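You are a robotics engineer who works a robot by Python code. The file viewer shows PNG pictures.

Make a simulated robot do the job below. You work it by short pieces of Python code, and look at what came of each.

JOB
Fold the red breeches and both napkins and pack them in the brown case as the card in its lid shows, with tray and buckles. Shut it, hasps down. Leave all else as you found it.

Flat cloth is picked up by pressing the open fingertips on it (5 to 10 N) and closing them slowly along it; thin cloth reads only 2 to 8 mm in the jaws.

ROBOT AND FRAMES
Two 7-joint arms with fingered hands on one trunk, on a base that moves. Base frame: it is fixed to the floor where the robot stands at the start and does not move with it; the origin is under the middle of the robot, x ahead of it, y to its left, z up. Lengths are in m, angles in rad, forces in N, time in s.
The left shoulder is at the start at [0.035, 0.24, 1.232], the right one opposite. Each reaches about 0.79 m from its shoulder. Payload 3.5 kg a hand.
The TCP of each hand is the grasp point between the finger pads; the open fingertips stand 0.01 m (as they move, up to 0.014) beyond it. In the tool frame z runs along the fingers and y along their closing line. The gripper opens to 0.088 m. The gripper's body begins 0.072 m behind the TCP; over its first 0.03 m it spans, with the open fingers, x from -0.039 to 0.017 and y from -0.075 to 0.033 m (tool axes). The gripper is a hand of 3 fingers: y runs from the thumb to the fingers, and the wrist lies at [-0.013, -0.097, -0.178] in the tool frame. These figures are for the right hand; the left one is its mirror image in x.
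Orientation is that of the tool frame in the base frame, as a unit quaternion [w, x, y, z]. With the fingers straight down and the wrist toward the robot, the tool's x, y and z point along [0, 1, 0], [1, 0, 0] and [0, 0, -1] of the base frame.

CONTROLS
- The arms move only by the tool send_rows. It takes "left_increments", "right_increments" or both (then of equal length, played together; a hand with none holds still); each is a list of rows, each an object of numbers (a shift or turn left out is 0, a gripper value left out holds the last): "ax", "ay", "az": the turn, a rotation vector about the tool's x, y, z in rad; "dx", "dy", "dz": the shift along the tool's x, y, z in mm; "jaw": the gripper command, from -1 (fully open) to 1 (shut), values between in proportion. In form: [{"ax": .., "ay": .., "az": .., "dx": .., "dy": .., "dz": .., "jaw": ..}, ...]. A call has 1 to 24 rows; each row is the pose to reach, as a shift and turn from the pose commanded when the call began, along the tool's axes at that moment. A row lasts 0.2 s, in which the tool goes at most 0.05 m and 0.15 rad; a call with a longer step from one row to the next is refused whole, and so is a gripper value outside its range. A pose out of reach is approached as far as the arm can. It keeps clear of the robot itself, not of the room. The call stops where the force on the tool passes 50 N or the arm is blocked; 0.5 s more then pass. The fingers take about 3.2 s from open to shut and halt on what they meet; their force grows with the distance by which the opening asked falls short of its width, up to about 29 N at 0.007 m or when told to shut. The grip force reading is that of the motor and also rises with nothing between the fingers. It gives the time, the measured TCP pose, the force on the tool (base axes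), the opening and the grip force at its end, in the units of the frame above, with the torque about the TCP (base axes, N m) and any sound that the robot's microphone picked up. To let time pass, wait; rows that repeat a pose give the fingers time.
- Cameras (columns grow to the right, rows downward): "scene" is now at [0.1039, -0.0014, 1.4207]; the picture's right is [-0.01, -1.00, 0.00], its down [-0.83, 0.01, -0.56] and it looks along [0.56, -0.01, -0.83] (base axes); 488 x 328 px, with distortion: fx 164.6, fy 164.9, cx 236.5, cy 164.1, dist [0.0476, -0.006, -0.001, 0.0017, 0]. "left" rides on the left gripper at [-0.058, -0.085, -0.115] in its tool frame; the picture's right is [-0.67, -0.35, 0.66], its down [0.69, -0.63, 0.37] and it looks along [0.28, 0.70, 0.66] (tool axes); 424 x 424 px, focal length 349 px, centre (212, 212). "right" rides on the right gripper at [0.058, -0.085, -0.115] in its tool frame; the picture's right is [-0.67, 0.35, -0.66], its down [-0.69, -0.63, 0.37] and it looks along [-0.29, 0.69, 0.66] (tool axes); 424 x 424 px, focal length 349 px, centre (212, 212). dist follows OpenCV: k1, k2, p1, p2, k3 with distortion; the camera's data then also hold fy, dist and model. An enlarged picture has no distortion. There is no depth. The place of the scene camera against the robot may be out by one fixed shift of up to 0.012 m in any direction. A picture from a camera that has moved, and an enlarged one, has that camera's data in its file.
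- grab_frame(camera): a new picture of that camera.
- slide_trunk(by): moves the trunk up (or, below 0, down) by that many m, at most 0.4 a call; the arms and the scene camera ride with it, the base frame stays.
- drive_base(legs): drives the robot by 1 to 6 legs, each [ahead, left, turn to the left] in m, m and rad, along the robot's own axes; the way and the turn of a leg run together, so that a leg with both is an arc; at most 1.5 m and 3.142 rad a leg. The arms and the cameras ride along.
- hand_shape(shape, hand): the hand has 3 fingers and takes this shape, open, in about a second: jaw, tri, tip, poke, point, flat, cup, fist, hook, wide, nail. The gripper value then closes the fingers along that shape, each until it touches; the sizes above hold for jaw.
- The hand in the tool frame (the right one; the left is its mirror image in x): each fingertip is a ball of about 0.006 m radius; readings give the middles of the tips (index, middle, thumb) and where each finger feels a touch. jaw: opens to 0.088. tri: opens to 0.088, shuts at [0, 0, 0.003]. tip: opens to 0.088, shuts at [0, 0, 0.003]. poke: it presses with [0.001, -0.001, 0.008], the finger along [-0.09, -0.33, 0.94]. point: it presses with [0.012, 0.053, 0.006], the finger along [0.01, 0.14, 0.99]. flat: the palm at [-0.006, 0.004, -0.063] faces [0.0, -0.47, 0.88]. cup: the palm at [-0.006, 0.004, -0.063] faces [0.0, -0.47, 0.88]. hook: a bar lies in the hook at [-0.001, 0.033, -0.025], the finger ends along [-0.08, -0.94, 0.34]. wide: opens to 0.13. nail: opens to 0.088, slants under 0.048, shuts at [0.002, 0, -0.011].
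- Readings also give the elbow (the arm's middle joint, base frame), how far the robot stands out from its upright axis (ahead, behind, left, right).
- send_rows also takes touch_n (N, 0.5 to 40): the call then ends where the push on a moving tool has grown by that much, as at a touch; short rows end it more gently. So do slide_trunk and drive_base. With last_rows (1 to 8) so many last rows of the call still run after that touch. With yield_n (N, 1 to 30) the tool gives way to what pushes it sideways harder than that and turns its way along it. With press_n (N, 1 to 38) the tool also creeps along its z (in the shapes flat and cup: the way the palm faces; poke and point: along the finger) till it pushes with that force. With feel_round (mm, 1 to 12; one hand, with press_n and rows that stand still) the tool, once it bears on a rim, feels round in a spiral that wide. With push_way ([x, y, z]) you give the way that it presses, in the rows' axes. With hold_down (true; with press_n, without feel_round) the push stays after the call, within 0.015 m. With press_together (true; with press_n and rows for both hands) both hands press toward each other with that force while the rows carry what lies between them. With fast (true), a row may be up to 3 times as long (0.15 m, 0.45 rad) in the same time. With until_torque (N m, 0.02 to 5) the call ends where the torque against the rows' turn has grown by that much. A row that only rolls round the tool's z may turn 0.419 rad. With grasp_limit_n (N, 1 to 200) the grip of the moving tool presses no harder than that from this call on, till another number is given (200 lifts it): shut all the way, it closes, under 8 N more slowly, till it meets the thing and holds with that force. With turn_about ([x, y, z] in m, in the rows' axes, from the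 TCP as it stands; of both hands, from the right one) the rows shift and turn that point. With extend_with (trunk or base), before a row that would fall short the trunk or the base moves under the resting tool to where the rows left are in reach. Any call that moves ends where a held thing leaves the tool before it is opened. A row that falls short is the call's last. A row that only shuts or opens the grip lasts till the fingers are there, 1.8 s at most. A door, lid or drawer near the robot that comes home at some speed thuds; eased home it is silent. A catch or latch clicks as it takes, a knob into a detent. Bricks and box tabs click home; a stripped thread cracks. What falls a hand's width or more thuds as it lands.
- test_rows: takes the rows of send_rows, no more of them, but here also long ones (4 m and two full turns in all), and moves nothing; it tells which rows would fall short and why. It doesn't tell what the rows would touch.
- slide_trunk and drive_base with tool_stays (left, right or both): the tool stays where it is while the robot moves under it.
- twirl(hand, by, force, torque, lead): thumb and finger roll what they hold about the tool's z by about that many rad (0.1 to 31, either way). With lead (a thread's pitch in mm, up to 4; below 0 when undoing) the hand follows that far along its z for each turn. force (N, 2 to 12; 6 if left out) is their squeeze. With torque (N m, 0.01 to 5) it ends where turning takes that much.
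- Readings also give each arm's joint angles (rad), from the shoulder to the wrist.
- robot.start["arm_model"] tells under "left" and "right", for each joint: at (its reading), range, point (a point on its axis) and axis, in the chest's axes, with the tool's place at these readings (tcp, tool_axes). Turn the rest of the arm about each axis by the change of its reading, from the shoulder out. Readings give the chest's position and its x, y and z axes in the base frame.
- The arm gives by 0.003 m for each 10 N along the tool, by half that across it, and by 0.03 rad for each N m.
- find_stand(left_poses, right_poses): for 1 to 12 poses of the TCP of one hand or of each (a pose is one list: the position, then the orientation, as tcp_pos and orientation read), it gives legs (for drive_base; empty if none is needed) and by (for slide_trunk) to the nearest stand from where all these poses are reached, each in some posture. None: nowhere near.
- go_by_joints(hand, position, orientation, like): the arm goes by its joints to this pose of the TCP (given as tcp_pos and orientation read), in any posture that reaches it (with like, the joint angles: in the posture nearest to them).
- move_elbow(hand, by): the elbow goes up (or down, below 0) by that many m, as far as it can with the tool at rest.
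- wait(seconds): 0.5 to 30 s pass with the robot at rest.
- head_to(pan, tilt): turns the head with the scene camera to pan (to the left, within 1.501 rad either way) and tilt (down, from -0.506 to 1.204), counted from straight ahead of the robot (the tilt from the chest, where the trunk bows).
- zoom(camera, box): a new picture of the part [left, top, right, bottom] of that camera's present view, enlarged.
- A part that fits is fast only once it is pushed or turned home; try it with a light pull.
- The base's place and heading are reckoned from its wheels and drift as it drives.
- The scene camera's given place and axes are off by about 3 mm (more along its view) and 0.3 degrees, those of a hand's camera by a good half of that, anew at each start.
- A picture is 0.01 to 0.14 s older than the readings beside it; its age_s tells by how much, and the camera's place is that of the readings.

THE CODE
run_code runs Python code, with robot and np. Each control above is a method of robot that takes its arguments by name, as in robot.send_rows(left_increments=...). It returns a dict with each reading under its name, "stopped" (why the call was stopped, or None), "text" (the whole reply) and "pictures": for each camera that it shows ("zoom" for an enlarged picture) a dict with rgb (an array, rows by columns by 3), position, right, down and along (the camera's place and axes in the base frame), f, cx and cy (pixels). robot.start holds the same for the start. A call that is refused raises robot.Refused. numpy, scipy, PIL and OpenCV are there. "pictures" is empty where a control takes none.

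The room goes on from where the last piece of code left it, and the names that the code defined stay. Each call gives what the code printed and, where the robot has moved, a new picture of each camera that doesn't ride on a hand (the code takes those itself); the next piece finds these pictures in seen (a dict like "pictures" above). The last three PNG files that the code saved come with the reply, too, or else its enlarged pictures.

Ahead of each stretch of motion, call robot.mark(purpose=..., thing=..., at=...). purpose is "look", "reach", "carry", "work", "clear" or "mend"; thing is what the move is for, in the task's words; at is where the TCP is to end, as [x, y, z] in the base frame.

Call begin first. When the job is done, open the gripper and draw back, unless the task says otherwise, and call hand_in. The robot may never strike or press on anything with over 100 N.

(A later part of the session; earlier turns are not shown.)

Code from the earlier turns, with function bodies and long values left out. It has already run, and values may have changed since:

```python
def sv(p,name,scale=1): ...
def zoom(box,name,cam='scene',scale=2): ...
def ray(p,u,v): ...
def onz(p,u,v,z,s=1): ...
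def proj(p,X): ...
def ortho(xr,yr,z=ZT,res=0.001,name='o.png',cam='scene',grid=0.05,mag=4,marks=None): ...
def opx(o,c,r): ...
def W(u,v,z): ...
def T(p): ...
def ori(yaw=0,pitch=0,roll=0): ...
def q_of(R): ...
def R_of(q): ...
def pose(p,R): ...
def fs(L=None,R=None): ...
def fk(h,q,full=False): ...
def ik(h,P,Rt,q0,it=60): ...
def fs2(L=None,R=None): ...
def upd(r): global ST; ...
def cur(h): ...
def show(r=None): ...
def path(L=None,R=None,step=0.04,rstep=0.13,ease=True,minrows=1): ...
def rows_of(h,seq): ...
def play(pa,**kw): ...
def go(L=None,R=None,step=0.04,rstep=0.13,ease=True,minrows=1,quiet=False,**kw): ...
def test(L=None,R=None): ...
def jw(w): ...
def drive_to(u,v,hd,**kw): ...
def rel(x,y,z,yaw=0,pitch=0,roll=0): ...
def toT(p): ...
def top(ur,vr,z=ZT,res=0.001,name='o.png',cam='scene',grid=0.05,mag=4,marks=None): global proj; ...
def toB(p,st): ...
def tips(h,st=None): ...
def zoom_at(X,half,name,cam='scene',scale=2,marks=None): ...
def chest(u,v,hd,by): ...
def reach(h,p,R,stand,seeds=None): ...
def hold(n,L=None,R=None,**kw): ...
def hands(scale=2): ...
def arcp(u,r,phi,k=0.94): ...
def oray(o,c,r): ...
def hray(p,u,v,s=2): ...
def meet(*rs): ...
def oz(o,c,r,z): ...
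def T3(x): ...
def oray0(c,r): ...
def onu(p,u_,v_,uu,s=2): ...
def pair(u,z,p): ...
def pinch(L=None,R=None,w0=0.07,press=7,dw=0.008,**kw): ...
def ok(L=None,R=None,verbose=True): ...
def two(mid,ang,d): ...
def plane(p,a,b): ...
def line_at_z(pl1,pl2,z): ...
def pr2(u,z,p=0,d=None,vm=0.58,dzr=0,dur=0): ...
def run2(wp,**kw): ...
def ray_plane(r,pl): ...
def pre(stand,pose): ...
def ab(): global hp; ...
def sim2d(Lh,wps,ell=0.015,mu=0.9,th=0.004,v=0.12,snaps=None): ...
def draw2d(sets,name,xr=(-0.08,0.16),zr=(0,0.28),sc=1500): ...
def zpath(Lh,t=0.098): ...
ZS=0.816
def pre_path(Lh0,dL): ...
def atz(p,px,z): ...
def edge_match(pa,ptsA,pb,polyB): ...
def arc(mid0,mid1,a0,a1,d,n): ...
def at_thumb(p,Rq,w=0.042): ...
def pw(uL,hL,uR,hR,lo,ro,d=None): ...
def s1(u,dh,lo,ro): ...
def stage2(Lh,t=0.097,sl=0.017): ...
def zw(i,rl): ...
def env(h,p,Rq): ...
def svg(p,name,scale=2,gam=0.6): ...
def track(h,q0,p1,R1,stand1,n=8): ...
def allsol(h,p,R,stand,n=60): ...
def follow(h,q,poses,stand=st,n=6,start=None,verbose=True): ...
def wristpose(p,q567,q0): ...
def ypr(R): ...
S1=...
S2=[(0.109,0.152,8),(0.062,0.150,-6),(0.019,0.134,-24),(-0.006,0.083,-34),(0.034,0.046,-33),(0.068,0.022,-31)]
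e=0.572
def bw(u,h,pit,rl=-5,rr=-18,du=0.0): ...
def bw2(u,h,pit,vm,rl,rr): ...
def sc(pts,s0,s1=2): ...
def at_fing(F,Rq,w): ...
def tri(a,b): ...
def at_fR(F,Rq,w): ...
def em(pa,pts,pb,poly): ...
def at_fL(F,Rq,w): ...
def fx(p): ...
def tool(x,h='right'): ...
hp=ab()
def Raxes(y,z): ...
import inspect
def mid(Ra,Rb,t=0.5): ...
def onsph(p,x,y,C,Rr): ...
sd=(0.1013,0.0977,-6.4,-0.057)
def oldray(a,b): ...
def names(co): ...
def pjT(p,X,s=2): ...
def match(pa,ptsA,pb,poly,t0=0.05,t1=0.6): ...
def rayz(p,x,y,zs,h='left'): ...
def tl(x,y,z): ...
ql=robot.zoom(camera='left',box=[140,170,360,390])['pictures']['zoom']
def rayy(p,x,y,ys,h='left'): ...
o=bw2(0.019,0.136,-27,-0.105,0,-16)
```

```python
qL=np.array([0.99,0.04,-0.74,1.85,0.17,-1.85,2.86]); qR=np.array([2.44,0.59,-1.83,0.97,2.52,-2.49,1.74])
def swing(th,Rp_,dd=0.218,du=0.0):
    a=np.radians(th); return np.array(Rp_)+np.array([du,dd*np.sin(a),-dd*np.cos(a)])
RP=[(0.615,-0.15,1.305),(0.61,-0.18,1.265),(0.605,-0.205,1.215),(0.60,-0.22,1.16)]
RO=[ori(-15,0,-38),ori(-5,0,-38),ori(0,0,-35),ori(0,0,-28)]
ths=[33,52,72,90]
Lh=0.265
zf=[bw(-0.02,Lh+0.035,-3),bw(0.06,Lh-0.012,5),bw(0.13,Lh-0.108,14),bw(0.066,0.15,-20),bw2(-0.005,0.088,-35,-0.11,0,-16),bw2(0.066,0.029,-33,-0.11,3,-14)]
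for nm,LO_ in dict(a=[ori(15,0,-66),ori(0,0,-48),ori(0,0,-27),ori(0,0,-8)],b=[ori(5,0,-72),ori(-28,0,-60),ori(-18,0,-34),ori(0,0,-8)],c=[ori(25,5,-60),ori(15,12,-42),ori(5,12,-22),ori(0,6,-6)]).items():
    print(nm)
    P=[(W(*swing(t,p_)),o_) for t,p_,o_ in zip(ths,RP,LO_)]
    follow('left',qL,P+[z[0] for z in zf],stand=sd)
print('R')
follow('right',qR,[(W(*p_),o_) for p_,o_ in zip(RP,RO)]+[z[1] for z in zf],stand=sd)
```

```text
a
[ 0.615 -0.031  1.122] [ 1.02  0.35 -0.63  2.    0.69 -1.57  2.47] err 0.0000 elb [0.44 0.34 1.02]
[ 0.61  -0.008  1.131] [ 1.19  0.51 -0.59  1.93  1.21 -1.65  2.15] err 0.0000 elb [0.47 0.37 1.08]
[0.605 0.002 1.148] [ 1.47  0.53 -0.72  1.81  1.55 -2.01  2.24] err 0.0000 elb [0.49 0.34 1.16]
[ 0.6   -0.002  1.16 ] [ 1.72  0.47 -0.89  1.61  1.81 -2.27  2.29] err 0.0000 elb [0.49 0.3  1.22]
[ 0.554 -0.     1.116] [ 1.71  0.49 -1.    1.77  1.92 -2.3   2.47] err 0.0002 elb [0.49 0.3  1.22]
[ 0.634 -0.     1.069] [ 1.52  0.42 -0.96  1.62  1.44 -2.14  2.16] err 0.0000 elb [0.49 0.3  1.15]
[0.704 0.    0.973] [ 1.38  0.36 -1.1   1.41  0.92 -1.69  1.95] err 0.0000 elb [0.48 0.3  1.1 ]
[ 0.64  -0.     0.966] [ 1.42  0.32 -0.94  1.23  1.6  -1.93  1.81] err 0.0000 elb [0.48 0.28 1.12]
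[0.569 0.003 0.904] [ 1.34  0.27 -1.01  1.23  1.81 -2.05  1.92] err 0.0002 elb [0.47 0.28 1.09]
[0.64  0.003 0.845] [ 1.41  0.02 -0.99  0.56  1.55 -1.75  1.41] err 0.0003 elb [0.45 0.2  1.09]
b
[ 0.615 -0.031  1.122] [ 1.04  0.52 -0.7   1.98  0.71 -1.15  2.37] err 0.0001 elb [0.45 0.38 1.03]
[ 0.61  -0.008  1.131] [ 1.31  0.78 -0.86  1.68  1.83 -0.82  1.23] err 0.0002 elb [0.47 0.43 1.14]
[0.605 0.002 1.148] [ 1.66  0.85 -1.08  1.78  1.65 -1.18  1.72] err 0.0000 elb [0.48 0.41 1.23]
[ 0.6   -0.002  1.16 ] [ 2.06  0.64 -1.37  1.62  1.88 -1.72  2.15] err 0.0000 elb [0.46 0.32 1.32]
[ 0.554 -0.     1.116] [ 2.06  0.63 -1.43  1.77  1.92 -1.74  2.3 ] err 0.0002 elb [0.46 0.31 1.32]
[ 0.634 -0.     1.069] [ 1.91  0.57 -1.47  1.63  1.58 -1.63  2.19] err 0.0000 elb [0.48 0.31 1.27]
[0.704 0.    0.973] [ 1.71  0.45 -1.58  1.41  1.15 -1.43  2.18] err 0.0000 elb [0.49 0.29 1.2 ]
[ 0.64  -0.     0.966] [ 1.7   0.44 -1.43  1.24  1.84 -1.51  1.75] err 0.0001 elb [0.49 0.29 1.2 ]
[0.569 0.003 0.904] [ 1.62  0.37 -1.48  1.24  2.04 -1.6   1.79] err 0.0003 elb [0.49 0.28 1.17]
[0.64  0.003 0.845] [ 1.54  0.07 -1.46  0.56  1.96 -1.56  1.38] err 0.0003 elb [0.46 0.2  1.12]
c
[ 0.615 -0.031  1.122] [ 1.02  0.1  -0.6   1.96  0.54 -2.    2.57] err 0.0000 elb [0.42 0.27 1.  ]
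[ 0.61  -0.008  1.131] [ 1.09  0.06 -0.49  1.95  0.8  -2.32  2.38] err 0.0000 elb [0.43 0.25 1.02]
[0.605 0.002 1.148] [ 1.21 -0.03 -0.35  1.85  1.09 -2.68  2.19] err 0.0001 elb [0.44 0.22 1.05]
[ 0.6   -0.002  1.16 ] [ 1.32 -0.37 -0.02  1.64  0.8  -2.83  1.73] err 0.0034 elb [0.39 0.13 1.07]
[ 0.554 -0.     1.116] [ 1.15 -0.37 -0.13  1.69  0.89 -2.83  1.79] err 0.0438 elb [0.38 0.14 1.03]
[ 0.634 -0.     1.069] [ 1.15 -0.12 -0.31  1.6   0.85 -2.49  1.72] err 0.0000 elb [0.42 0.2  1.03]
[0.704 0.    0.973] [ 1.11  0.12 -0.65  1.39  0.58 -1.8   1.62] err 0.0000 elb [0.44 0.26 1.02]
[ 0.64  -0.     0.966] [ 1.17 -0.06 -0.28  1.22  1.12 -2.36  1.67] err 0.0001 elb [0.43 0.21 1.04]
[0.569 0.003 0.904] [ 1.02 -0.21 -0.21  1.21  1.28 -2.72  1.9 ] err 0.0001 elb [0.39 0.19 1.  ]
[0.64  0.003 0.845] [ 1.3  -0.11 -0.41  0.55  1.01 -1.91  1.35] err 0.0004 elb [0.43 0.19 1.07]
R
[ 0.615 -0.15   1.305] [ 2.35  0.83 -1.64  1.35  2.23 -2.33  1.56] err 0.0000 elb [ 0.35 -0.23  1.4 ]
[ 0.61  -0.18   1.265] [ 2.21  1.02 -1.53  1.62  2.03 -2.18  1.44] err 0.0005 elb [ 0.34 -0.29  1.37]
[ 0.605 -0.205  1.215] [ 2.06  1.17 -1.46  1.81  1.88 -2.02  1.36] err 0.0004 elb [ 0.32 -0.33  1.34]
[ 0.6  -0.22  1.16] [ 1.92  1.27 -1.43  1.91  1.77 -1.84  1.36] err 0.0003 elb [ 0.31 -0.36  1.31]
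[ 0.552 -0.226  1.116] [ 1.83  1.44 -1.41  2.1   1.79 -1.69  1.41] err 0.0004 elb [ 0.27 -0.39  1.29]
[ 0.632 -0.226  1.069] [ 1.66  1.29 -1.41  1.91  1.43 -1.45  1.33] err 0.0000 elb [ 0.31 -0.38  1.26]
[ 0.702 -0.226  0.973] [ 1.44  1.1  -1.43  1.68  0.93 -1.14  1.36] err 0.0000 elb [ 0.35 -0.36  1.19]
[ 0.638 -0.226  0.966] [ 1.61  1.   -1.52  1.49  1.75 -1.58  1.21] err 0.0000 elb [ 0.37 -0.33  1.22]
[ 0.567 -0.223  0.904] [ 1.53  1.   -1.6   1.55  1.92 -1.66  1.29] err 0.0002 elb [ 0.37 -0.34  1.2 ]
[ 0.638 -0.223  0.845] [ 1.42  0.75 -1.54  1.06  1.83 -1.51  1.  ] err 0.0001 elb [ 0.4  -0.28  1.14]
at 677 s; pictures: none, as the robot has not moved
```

```python
LO_=[ori(15,0,-66),ori(0,0,-48),ori(0,0,-27),ori(0,0,-8)]
Lp=[(W(*swing(t,p_)),o_) for t,p_,o_ in zip(ths,RP,LO_)]
Rp=[(W(*p_),o_) for p_,o_ in zip(RP,RO)]
assert ok(L=Lp,R=Rp)
robot.mark(purpose='mend',thing='blue napkin',at=[float(x) for x in Lp[-1][0]])
r=go(L=Lp,R=Rp,step=0.016,rstep=0.08)
ab()
pz=zoom_at(W(0.60,-0.11,1.04),85,'z1.png')
```

```text
t 683.3 stopped: None
  left T [ 0.5994 -0.0015  1.1602] ypr [ 0.1 -0.  -7.8] F [-1.0, -1.5, -0.9] w 0.0 g 29.2 elb [0.49 0.3  1.23] q [ 1.72  0.5  -0.91  1.64  1.84 -2.26  2.31]
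  right T [ 0.5993 -0.2206  1.1605] ypr [ -0.   -0.2 -28.4] F [1.4, 0.8, -2.4] w 0.0 g 28.9 elb [ 0.31 -0.36  1.31] q [ 1.92  1.26 -1.43  1.93  1.78 -1.87  1.39]
  base [0.1014 0.0974] -6.4 chest [0.1086 0.0947 1.1769] bow 0.112 trunk [-0.253, 0.202] out [0.56, 0.26, 0.32, 0.5]
  > left joints allow a turn about the tool's z of: [2.618, -1.047]
  > right joints allow a turn about the tool's z of: [0.524, -1.745]
  > stops so far: 2, the hardest at 87 N
at 685 s; pictures: scene, ab.png, z1.png
```

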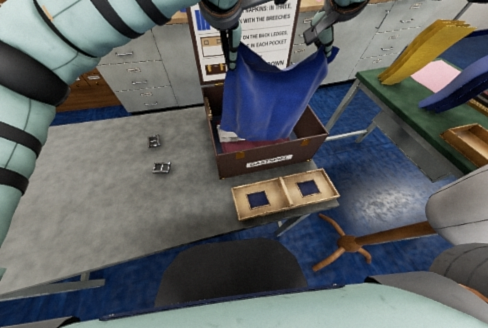

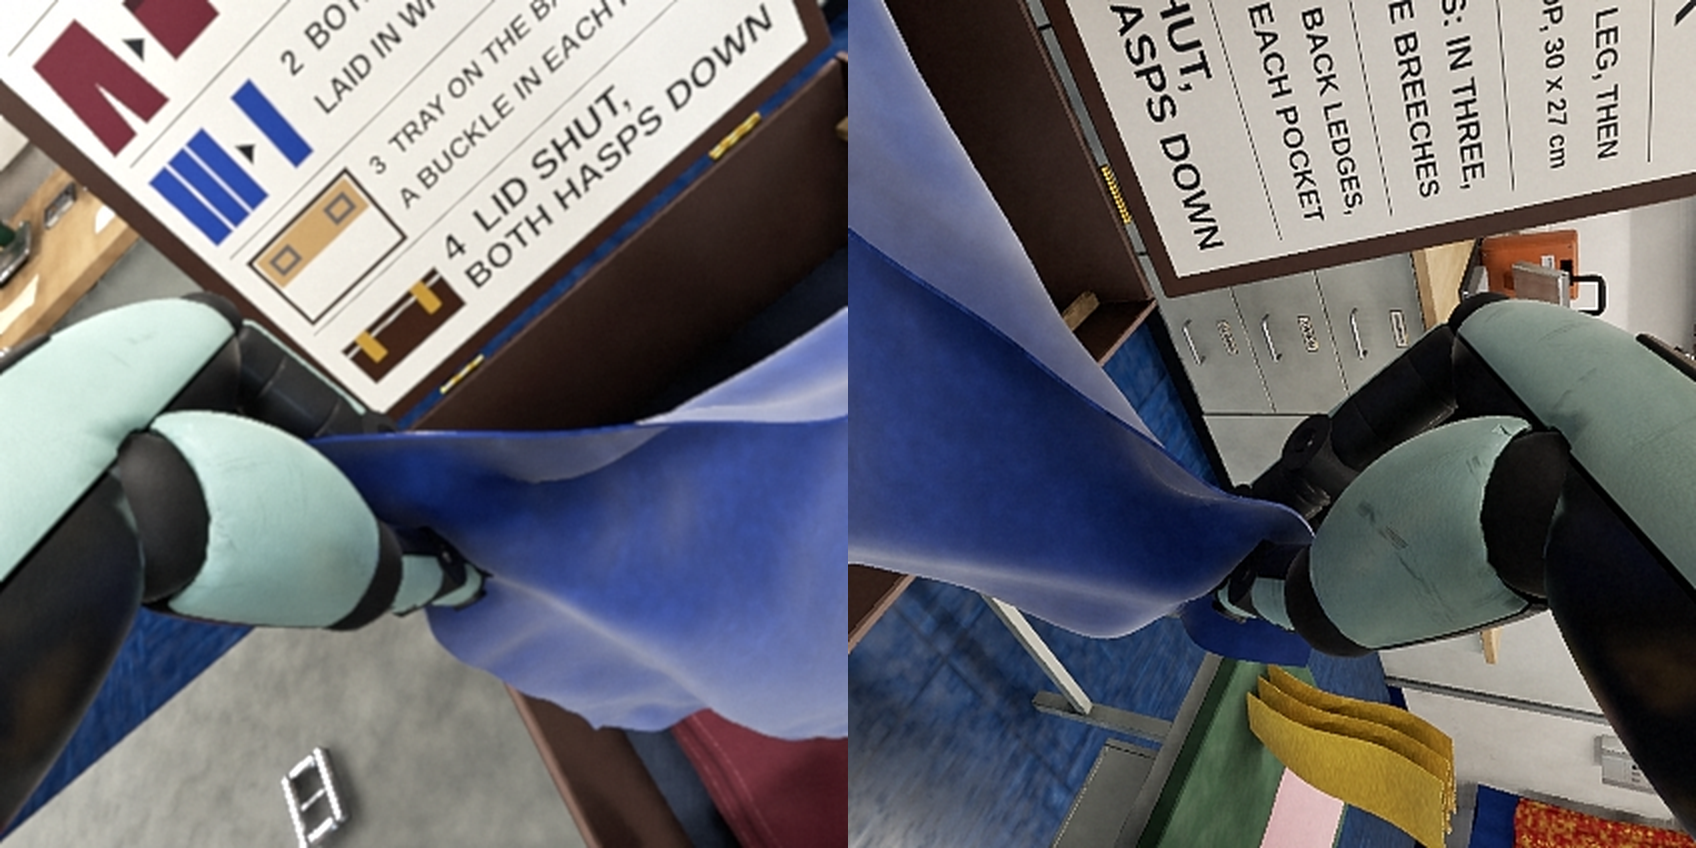

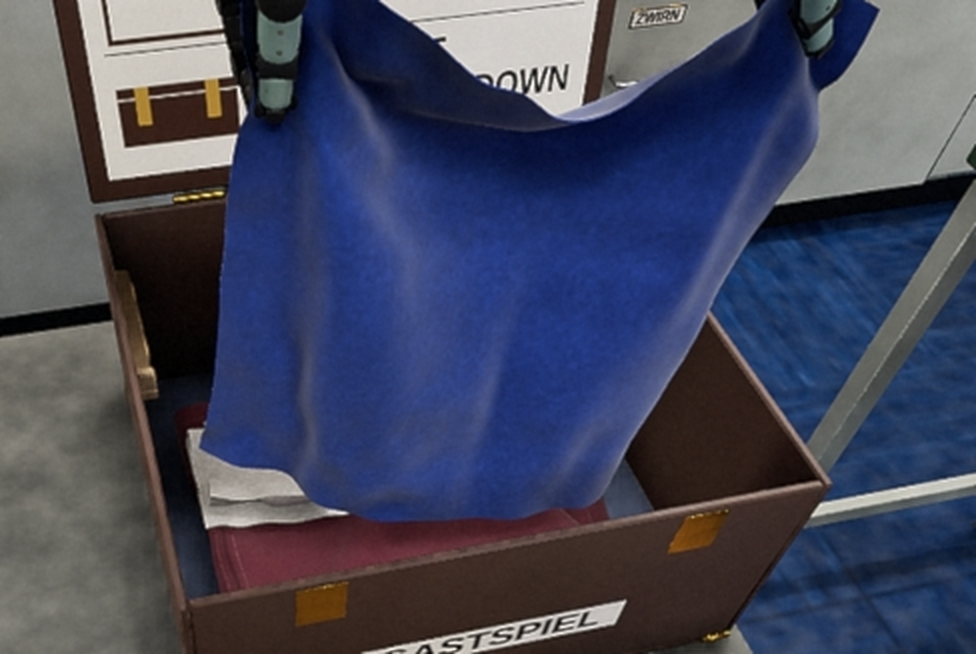

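```python
Lp=[(W(0.60,0.004,1.16),ori(0,0,-5))]; Rp=[(W(0.60,-0.231,1.16),ori(0,0,-25))]
robot.mark(purpose='mend',thing='blue napkin',at=[float(x) for x in Lp[-1][0]])
r=go(L=Lp,R=Rp,step=0.003,rstep=0.02,touch_n=5)
ab()
pz=zoom_at(W(0.60,-0.11,1.06),90,'z1.png')
```

```text
t 685.8 stopped: None
  left T [0.5997 0.0041 1.1605] ypr [-0.   0.1 -5. ] F [-0.7, -0.9, -1.9] w 0.0 g 29.0 elb [0.49 0.3  1.24] q [ 1.75  0.5  -0.94  1.63  1.87 -2.29  2.31]
  right T [ 0.5998 -0.2302  1.1598] ypr [  0.2  -0.1 -24.7] F [-0.1, 1.3, -2.1] w 0.0 g 29.3 elb [ 0.3  -0.37  1.31] q [ 1.88  1.31 -1.39  1.92  1.78 -1.79  1.33]
  base [0.1014 0.0974] -6.4 chest [0.1084 0.0946 1.1769] bow 0.112 trunk [-0.253, 0.202] out [0.57, 0.26, 0.32, 0.52]
  > left joints allow a turn about the tool's z of: [2.443, -1.047]
  > right joints allow a turn about the tool's z of: [0.698, -1.745]
  > stops so far: 2, the hardest at 87 N
at 686 s; pictures: scene, ab.png, z1.png
```

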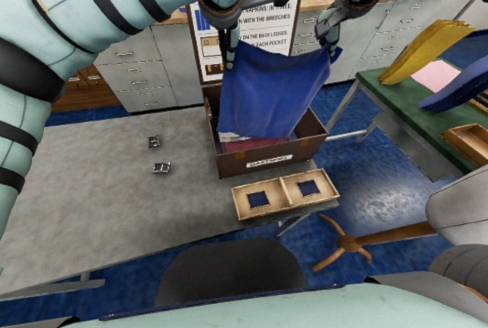

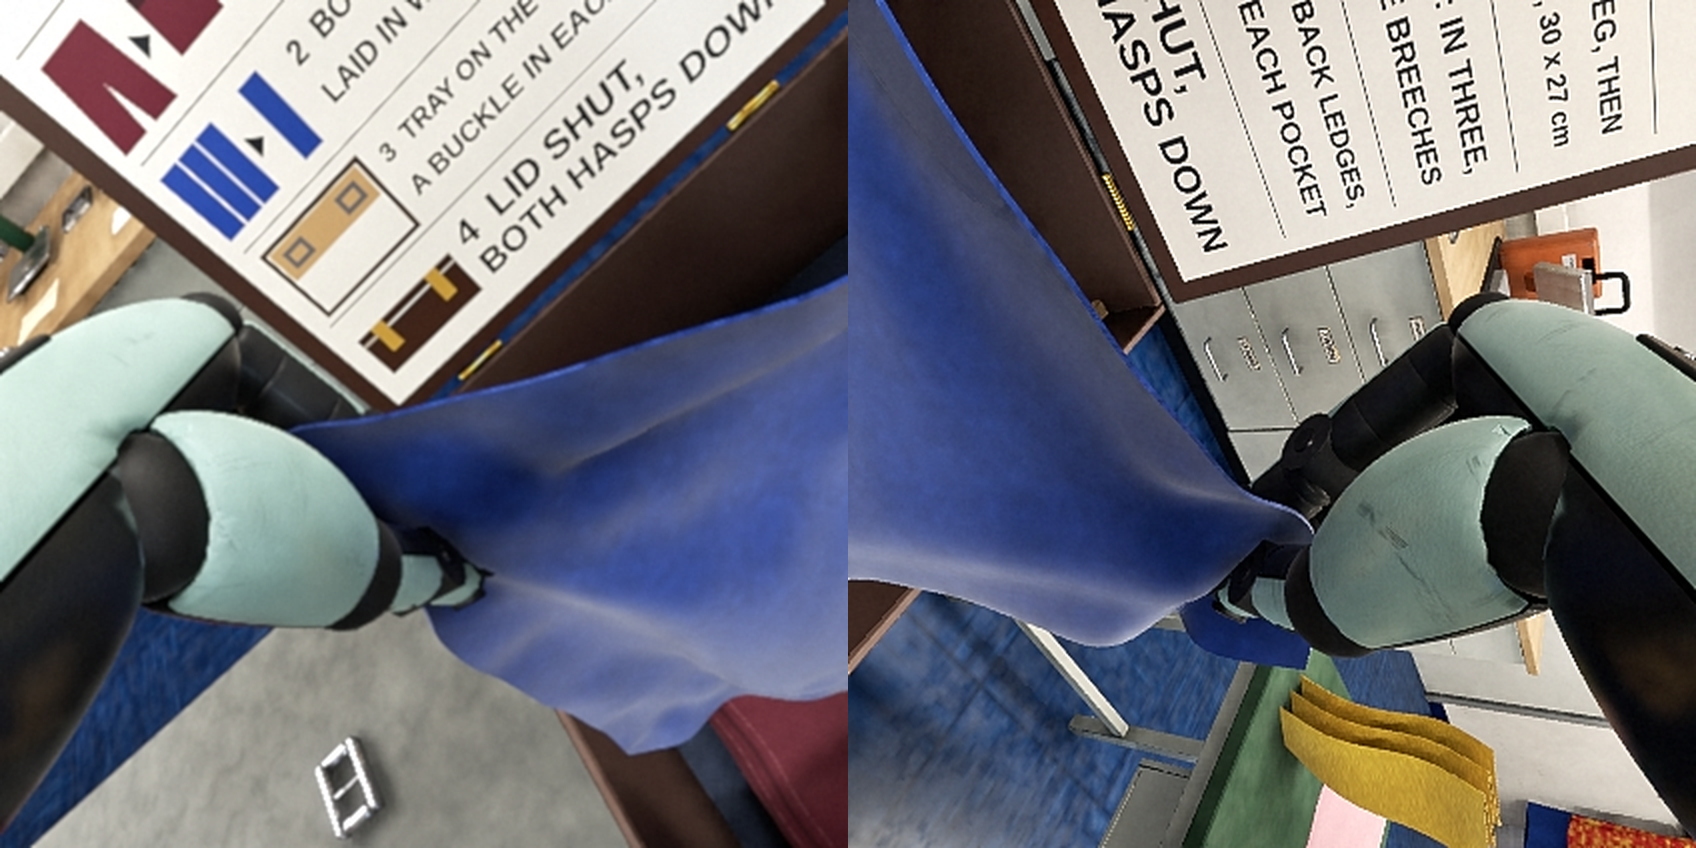

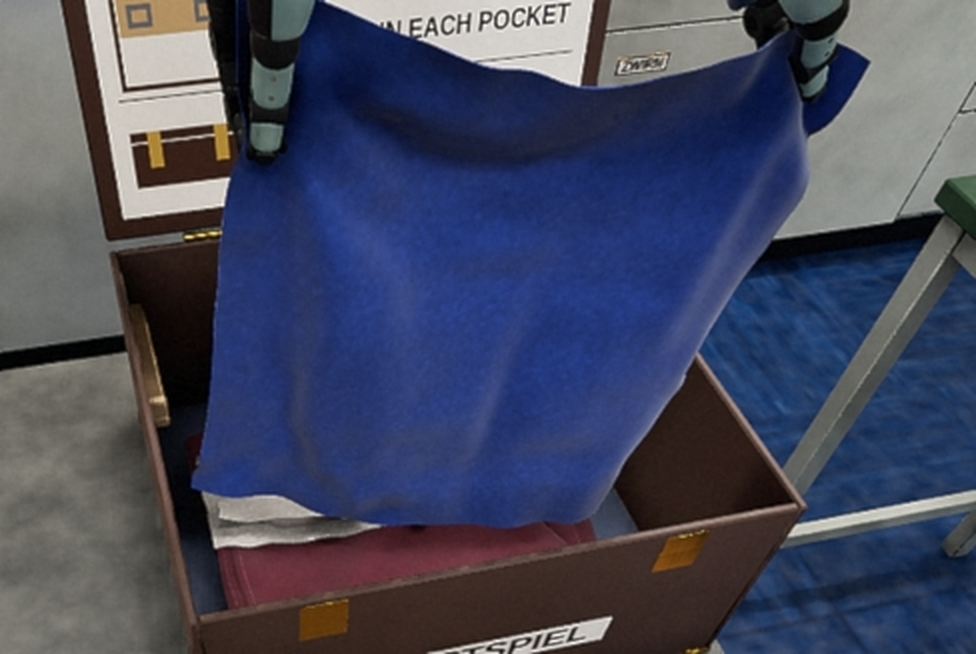

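```python
pf=fx(pz)
for nm,xy in dict(BL=(192,487),B1=(300,503),B2=(450,526),BR=(590,520),tipR=(683,383),topL=(315,0),topM=(600,88),topR=(790,33),Dc=(868,60),sideL=(232,180),bulR=(806,185)).items():
    print(nm,[np.round(onu(pf,*xy,uu),3).tolist() for uu in (0.58,0.60,0.63)])
Lp=[(W(0.60,0.006,1.137),ori(0,0,-3))]; Rp=[(W(0.60,-0.234,1.163),ori(0,0,-35))]
print(ok(L=Lp,R=Rp))
```

```text
BL [[0.58, 0.054, 0.99], [0.6, 0.053, 0.969], [0.63, 0.051, 0.938]]
B1 [[0.58, -0.007, 0.964], [0.6, -0.011, 0.942], [0.63, -0.018, 0.908]]
B2 [[0.58, -0.104, 0.922], [0.6, -0.113, 0.897], [0.63, -0.128, 0.86]]
BR [[0.58, -0.202, 0.905], [0.6, -0.218, 0.879], [0.63, -0.241, 0.841]]
tipR [[0.58, -0.226, 1.014], [0.6, -0.242, 0.994], [0.63, -0.267, 0.965]]
topL [[0.58, -0.01, 1.215], [0.6, -0.015, 1.207], [0.63, -0.022, 1.195]]
topM [[0.58, -0.127, 1.177], [0.6, -0.138, 1.166], [0.63, -0.155, 1.151]]
topR [[0.58, -0.202, 1.19], [0.6, -0.217, 1.181], [0.63, -0.241, 1.166]]
Dc [[0.58, -0.244, 1.177], [0.6, -0.261, 1.167], [0.63, -0.288, 1.151]]
sideL [[0.58, 0.022, 1.156], [0.6, 0.019, 1.145], [0.63, 0.015, 1.127]]
bulR [[0.58, -0.243, 1.125], [0.6, -0.261, 1.112], [0.63, -0.287, 1.092]]
True
at 686 s; pictures: scene
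```

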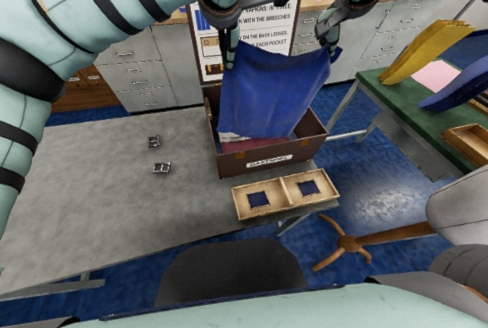

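```python
Lp=[(W(0.60,0.005,1.137),ori(0,0,-3))]; Rp=[(W(0.60,-0.233,1.167),ori(0,0,-35))]
robot.mark(purpose='mend',thing='blue napkin',at=[float(x) for x in Lp[-1][0]])
r=go(L=Lp,R=Rp,step=0.005,rstep=0.03,touch_n=5)
r=robot.wait(seconds=1.0); upd(r)
ab()
pz=zoom_at(W(0.60,-0.11,1.06),90,'z1.png')
```

```text
t 688.1 stopped: None
  left T [0.5999 0.0046 1.1366] ypr [-0.1 -0.2 -2.9] F [-0.9, -2.0, -0.7] w 0.0 g 29.3 elb [0.49 0.3  1.23] q [ 1.71  0.48 -0.96  1.64  1.84 -2.3   2.32]
  right T [ 0.6002 -0.2334  1.1669] ypr [  0.    0.2 -34.9] F [0.8, 0.3, -2.5] w 0.0 g 29.2 elb [ 0.31 -0.36  1.32] q [ 1.93  1.25 -1.45  1.94  1.75 -1.94  1.38]
  base [0.1014 0.0973] -6.4 chest [0.1084 0.0945 1.1774] bow 0.112 trunk [-0.253, 0.202] out [0.57, 0.26, 0.32, 0.5]
  > left joints allow a turn about the tool's z of: [2.443, -0.873]
  > right joints allow a turn about the tool's z of: [0.349, -1.745]
  > stops so far: 2, the hardest at 87 N
at 689 s; pictures: scene, ab.png, z1.png
```

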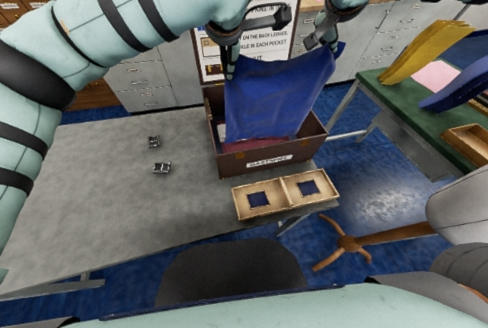

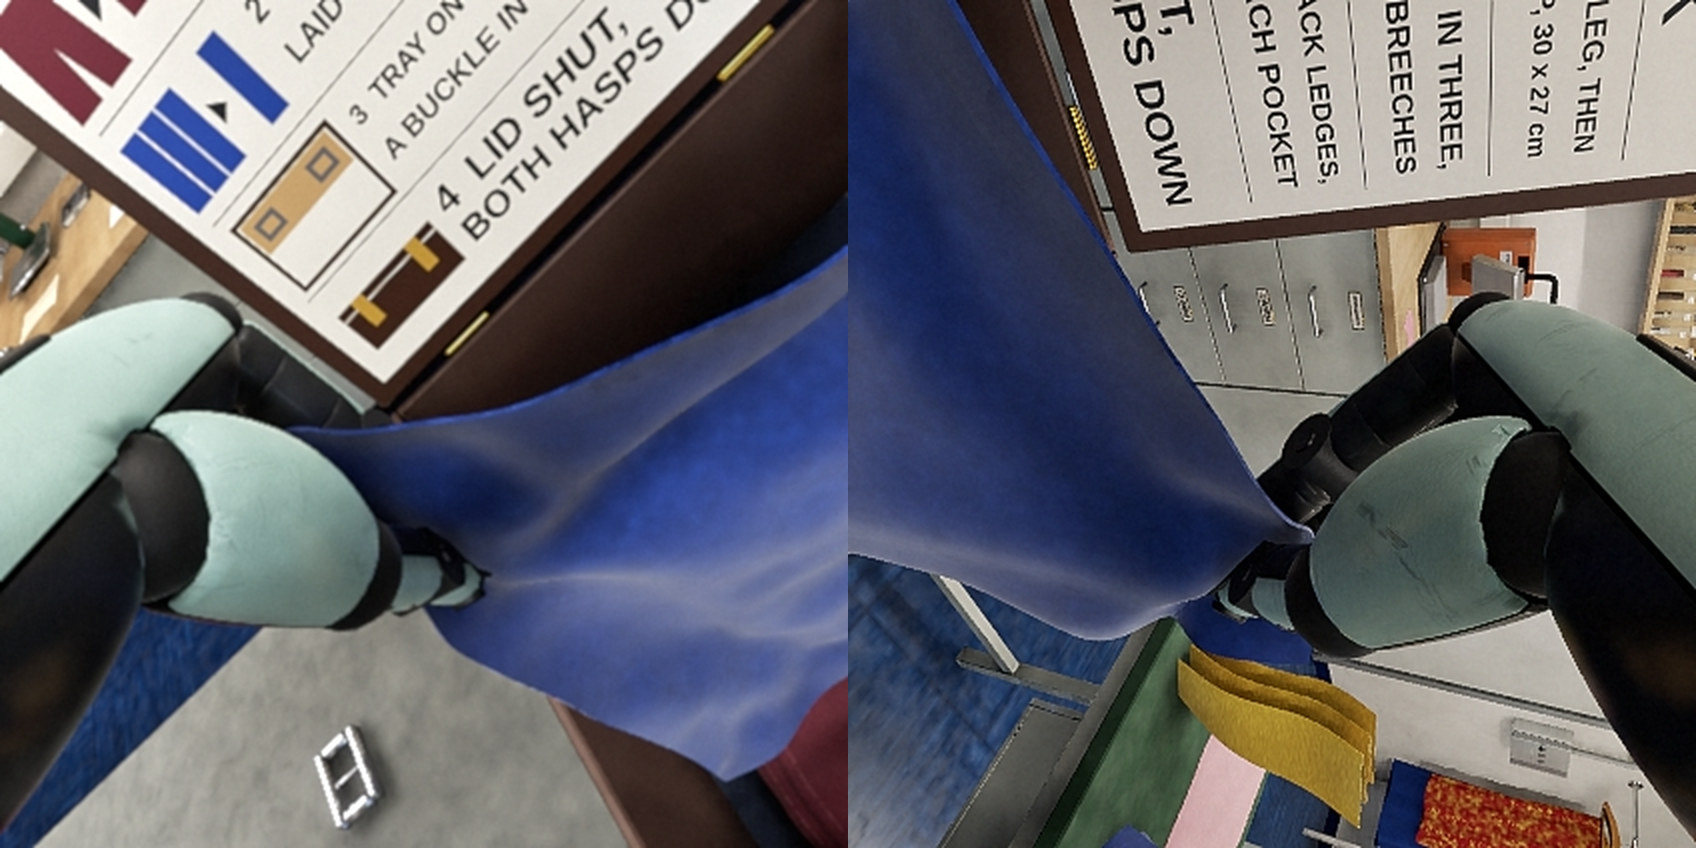

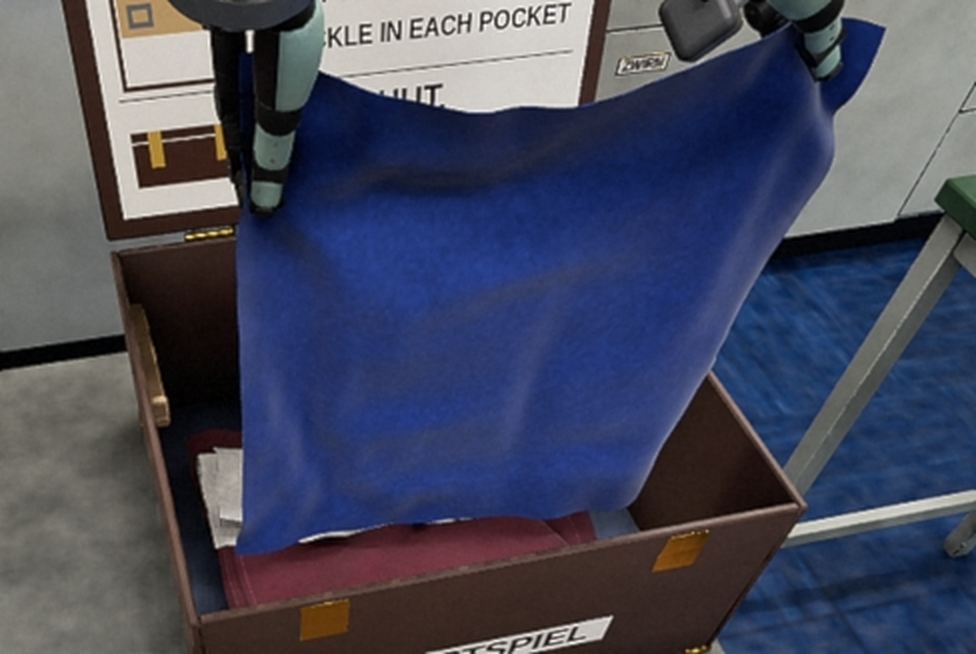

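```python
pf=fx(pz)
for nm,xy in dict(BL=(238,554),B1=(400,523),B2=(520,520),BR=(632,505),tipR=(717,358),topL=(320,72),topM=(520,108),topR=(790,25),Dc=(885,26),sideL=(238,250),bulR=(833,150)).items():
    print(nm,[np.round(onu(pf,*xy,uu),3).tolist() for uu in (0.58,0.60,0.63)])
p1=robot.zoom(camera='scene',box=[265,85,345,150])['pictures']['zoom']; svg(p1,'z1.png',2,0.55)
p2=robot.zoom(camera='scene',box=[295,30,365,100])['pictures']['zoom']; svg(p2,'z2.png',2,0.55)
p3=robot.zoom(camera='right',box=[120,230,280,390])['pictures']['zoom']; svg(p3,'z3.png',2,0.55)
```

```text
BL [[0.58, 0.032, 0.927], [0.6, 0.03, 0.903], [0.63, 0.026, 0.866]]
B1 [[0.58, -0.07, 0.932], [0.6, -0.078, 0.908], [0.63, -0.089, 0.872]]
B2 [[0.58, -0.151, 0.916], [0.6, -0.163, 0.891], [0.63, -0.182, 0.854]]
BR [[0.58, -0.229, 0.913], [0.6, -0.246, 0.888], [0.63, -0.271, 0.85]]
tipR [[0.58, -0.24, 1.029], [0.6, -0.257, 1.01], [0.63, -0.284, 0.982]]
topL [[0.58, -0.013, 1.193], [0.6, -0.017, 1.183], [0.63, -0.024, 1.169]]
topM [[0.58, -0.094, 1.172], [0.6, -0.103, 1.162], [0.63, -0.117, 1.146]]
topR [[0.58, -0.2, 1.193], [0.6, -0.216, 1.184], [0.63, -0.239, 1.17]]
Dc [[0.58, -0.244, 1.189], [0.6, -0.262, 1.18], [0.63, -0.288, 1.165]]
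sideL [[0.58, 0.021, 1.126], [0.6, 0.019, 1.113], [0.63, 0.014, 1.093]]
bulR [[0.58, -0.248, 1.14], [0.6, -0.266, 1.128], [0.63, -0.293, 1.109]]
at 689 s; pictures: z1.png, z2.png, z3.png
```

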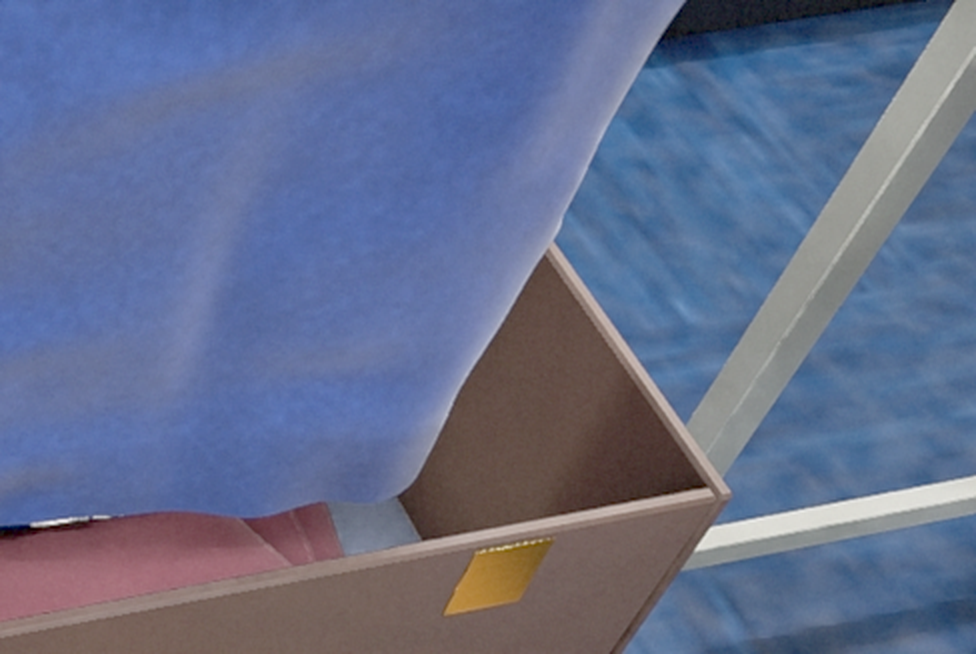

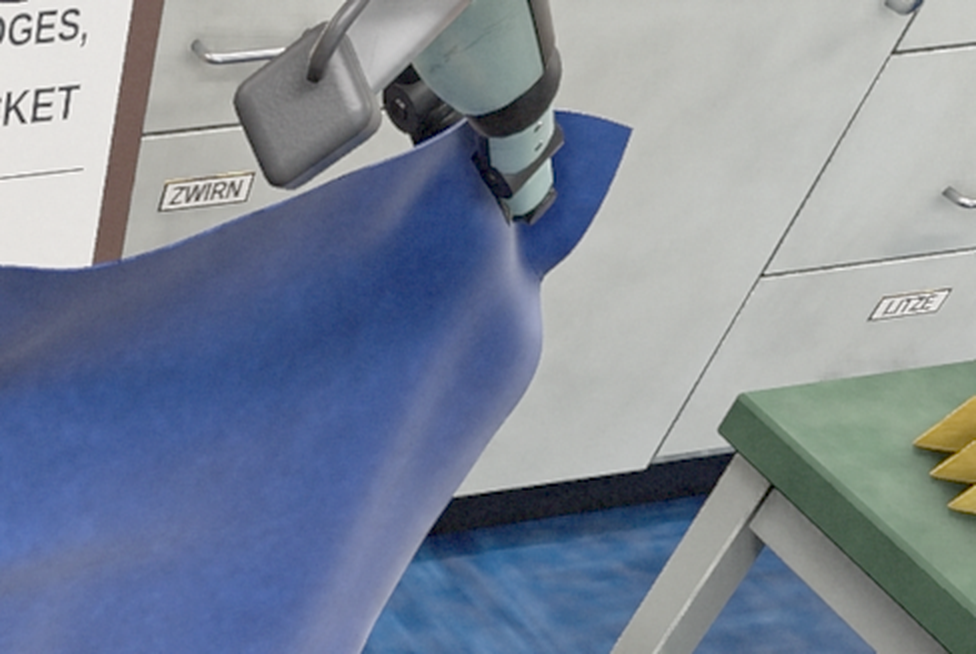

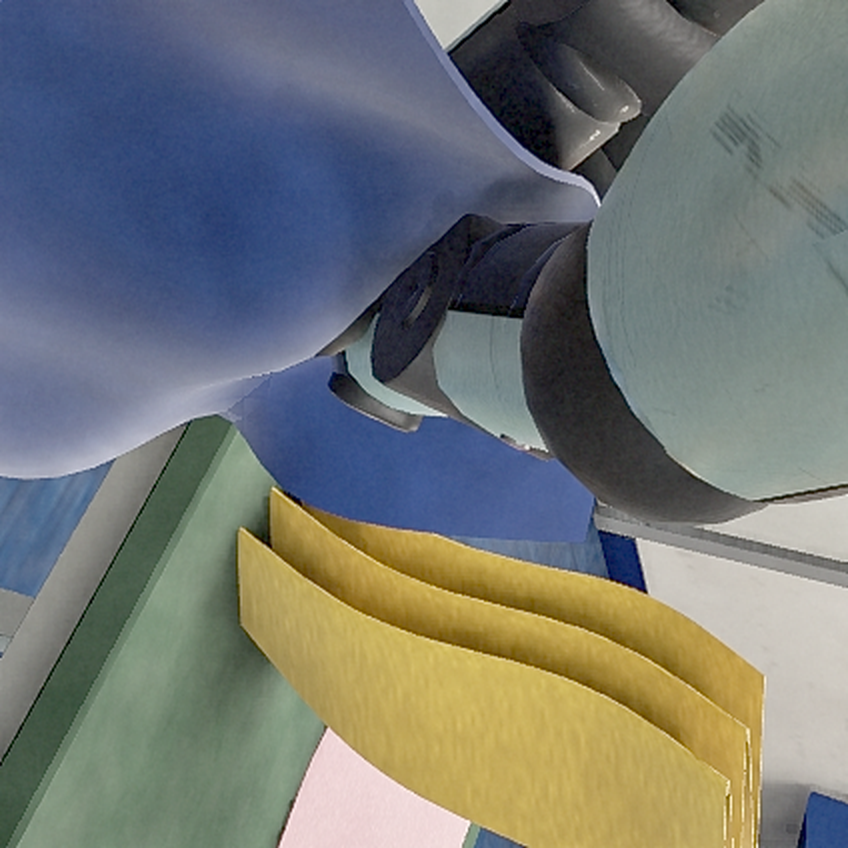

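```python
import time
Lh=0.279
wps=[(0.0,Lh+0.014,-3),(0.022,Lh-0.004,0),(0.057,Lh-0.017,5),(0.10,Lh-0.056,10),(0.132,Lh-0.110,14),
     (0.110,0.161,0),(0.066,0.160,-20),(0.017,0.146,-27),(-0.007,0.097,-35),(0.036,0.058,-34),(0.076,0.030,-33)]
t0=time.time()
sn=sim2d(Lh,wps)
print(time.time()-t0,type(sn),len(sn),np.shape(sn[0]))
from PIL import Image,ImageDraw
def drawsn(sn,name,extra=None):
    im=Image.new('RGB',(1000,1100),'white'); d=ImageDraw.Draw(im)
    f=lambda p:(250+p[0]*3400,1060-p[1]*3400)
    for g in np.arange(-0.05,0.21,0.05): d.line([f((g,0)),f((g,0.3))],fill=(220,220,220)); d.text(f((g,-0.003)),'%.2f'%g,fill='black')
    d.line([f((-0.07,0)),f((0.22,0))],fill='black')
    import colorsys
    for i,s in enumerate(sn):
        c=tuple(int(255*x) for x in colorsys.hsv_to_rgb(i/len(sn)*0.85,1,0.8))
        d.line([f(p) for p in s],fill=c,width=3 if i==len(sn)-1 else 1)
    if extra is not None:
        for p in extra: x,y=f(p); d.ellipse([x-4,y-4,x+4,y+4],outline='black')
    im.save(name)
drawsn(sn,'sim.png')
print(np.round(sn[-1][:8],4))
```

```text
1.0226290225982666 <class 'list'> 11 (36, 2)
[[0.076  0.03  ]
 [0.0717 0.0233]
 [0.0666 0.0171]
 [0.0603 0.0122]
 [0.0528 0.0096]
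 [0.0448 0.009 ]
 [0.0369 0.0097]
 [0.0293 0.0121]]
at 689 s; pictures: sim.png
```

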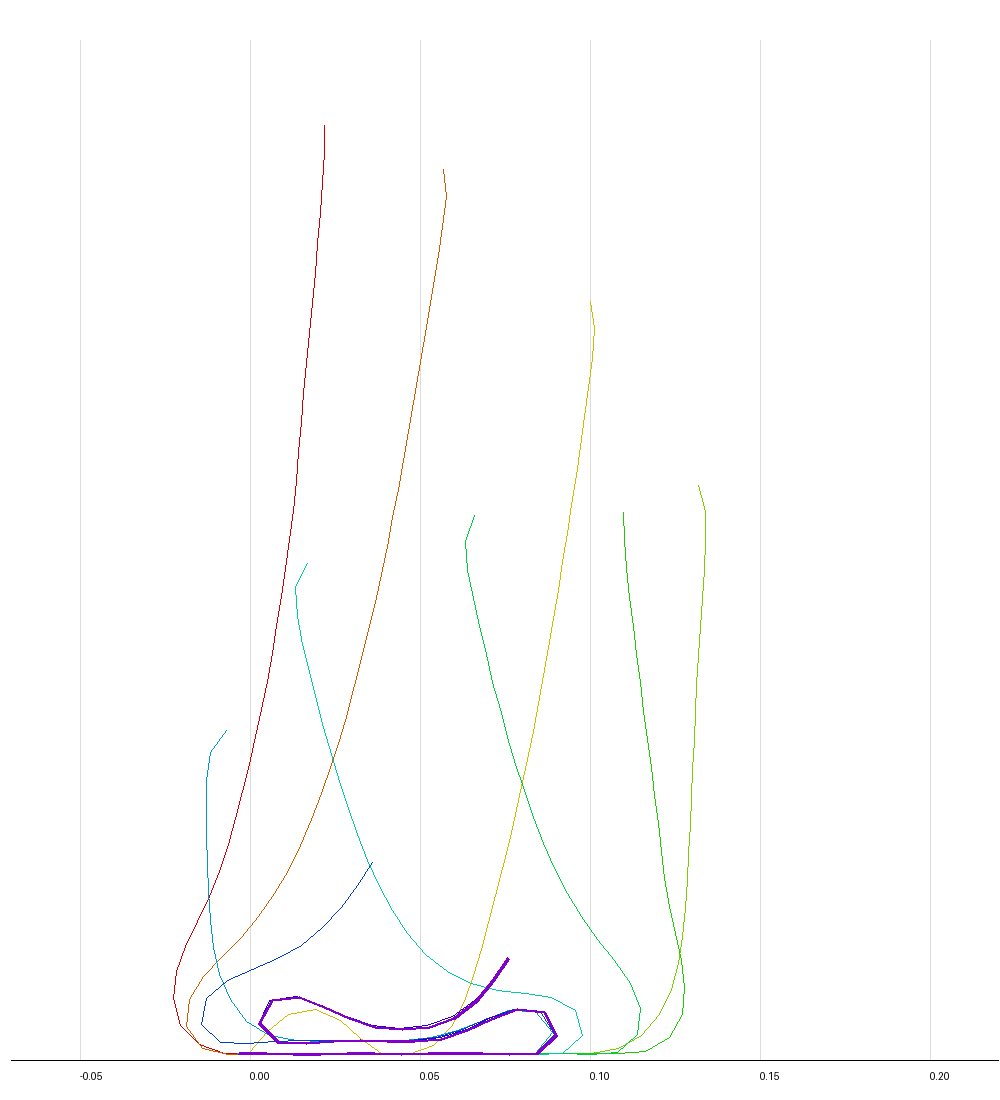

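```python
qa=robot.zoom(camera='left',box=[304,304,424,424])['pictures']['zoom']; svg(qa,'z1.png',2,0.6)
pz=zoom_at(W(0.60,-0.11,0.90),50,'z2.png'); svg(pz,'z2.png',2,0.6)
print(hp.keys() if isinstance(hp,dict) else type(hp))
```

```text
dict_keys(['left', 'right'])
at 689 s; pictures: z1.png, z2.png
```

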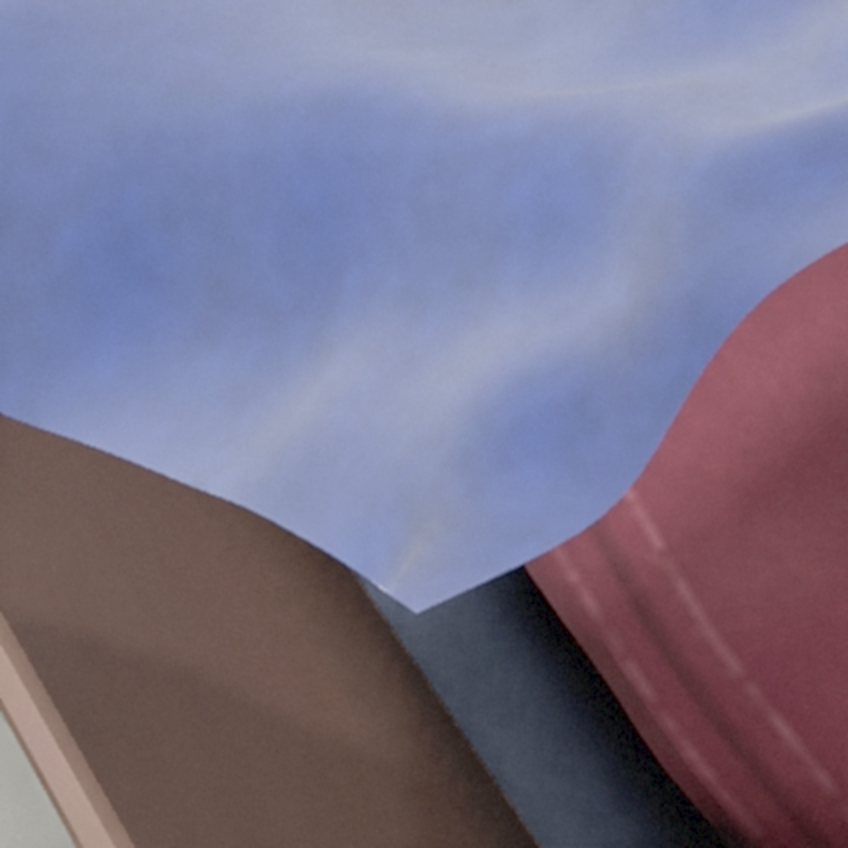

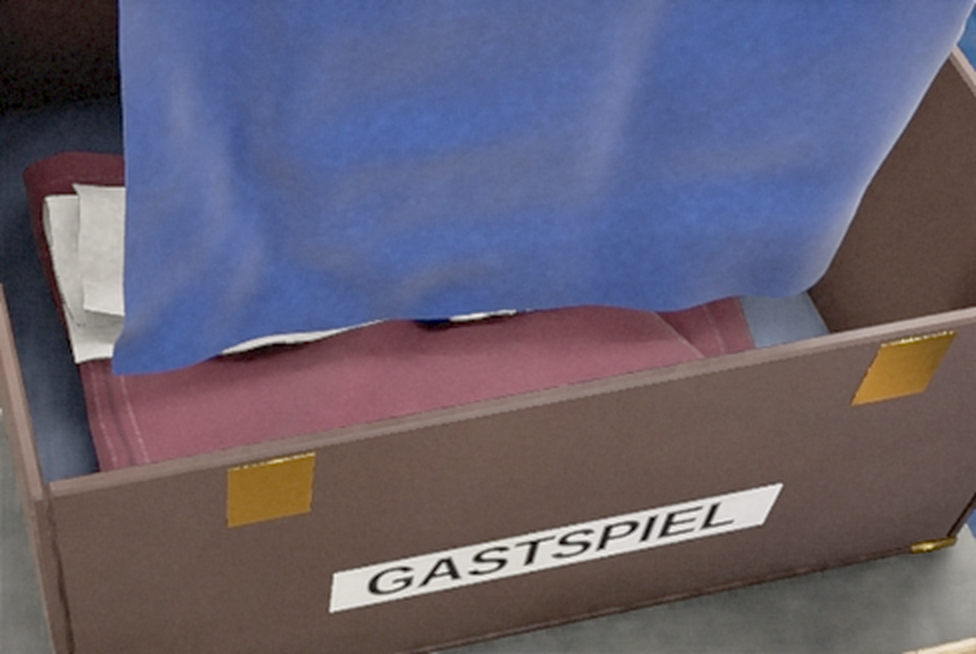

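```python
pf=fx(pz)
print(meet(hray(pf,112,372),hray(qa,417,612)))
_=match(qa,[(527,565),(620,500),(680,410),(750,310),(845,245)],pf,[(112,372),(170,372),(220,353),(300,333),(380,320),(450,316),(520,310),(590,305),(670,310),(730,297),(810,290)],0.25,0.5)
p1=robot.zoom(camera='scene',box=[240,128,288,150])['pictures']['zoom']; svg(p1,'z1.png',2,0.6)
```

```text
(array([0.5782, 0.0337, 0.9303]), [0.0004, 0.0004])
(527, 565) 0.0 0.34 [0.5766 0.0207 0.9286] [149. 372.] tool [ 0.0263 -0.0227  0.2072]
(620, 500) 0.1 0.338 [0.5769 0.0078 0.9283] [186. 366.] tool [ 0.0134 -0.0224  0.2081]
(680, 410) 0.4 0.339 [ 0.5814 -0.0034  0.926 ] [216. 355.] tool [ 0.0024 -0.0179  0.211 ]
(750, 310) 0.0 0.343 [ 0.5865 -0.0161  0.922 ] [248. 346.] tool [-0.0101 -0.0127  0.2156]
(845, 245) 0.2 0.34 [ 0.5861 -0.029   0.924 ] [285. 337.] tool [-0.0231 -0.0131  0.2142]
at 689 s; pictures: z1.png
```

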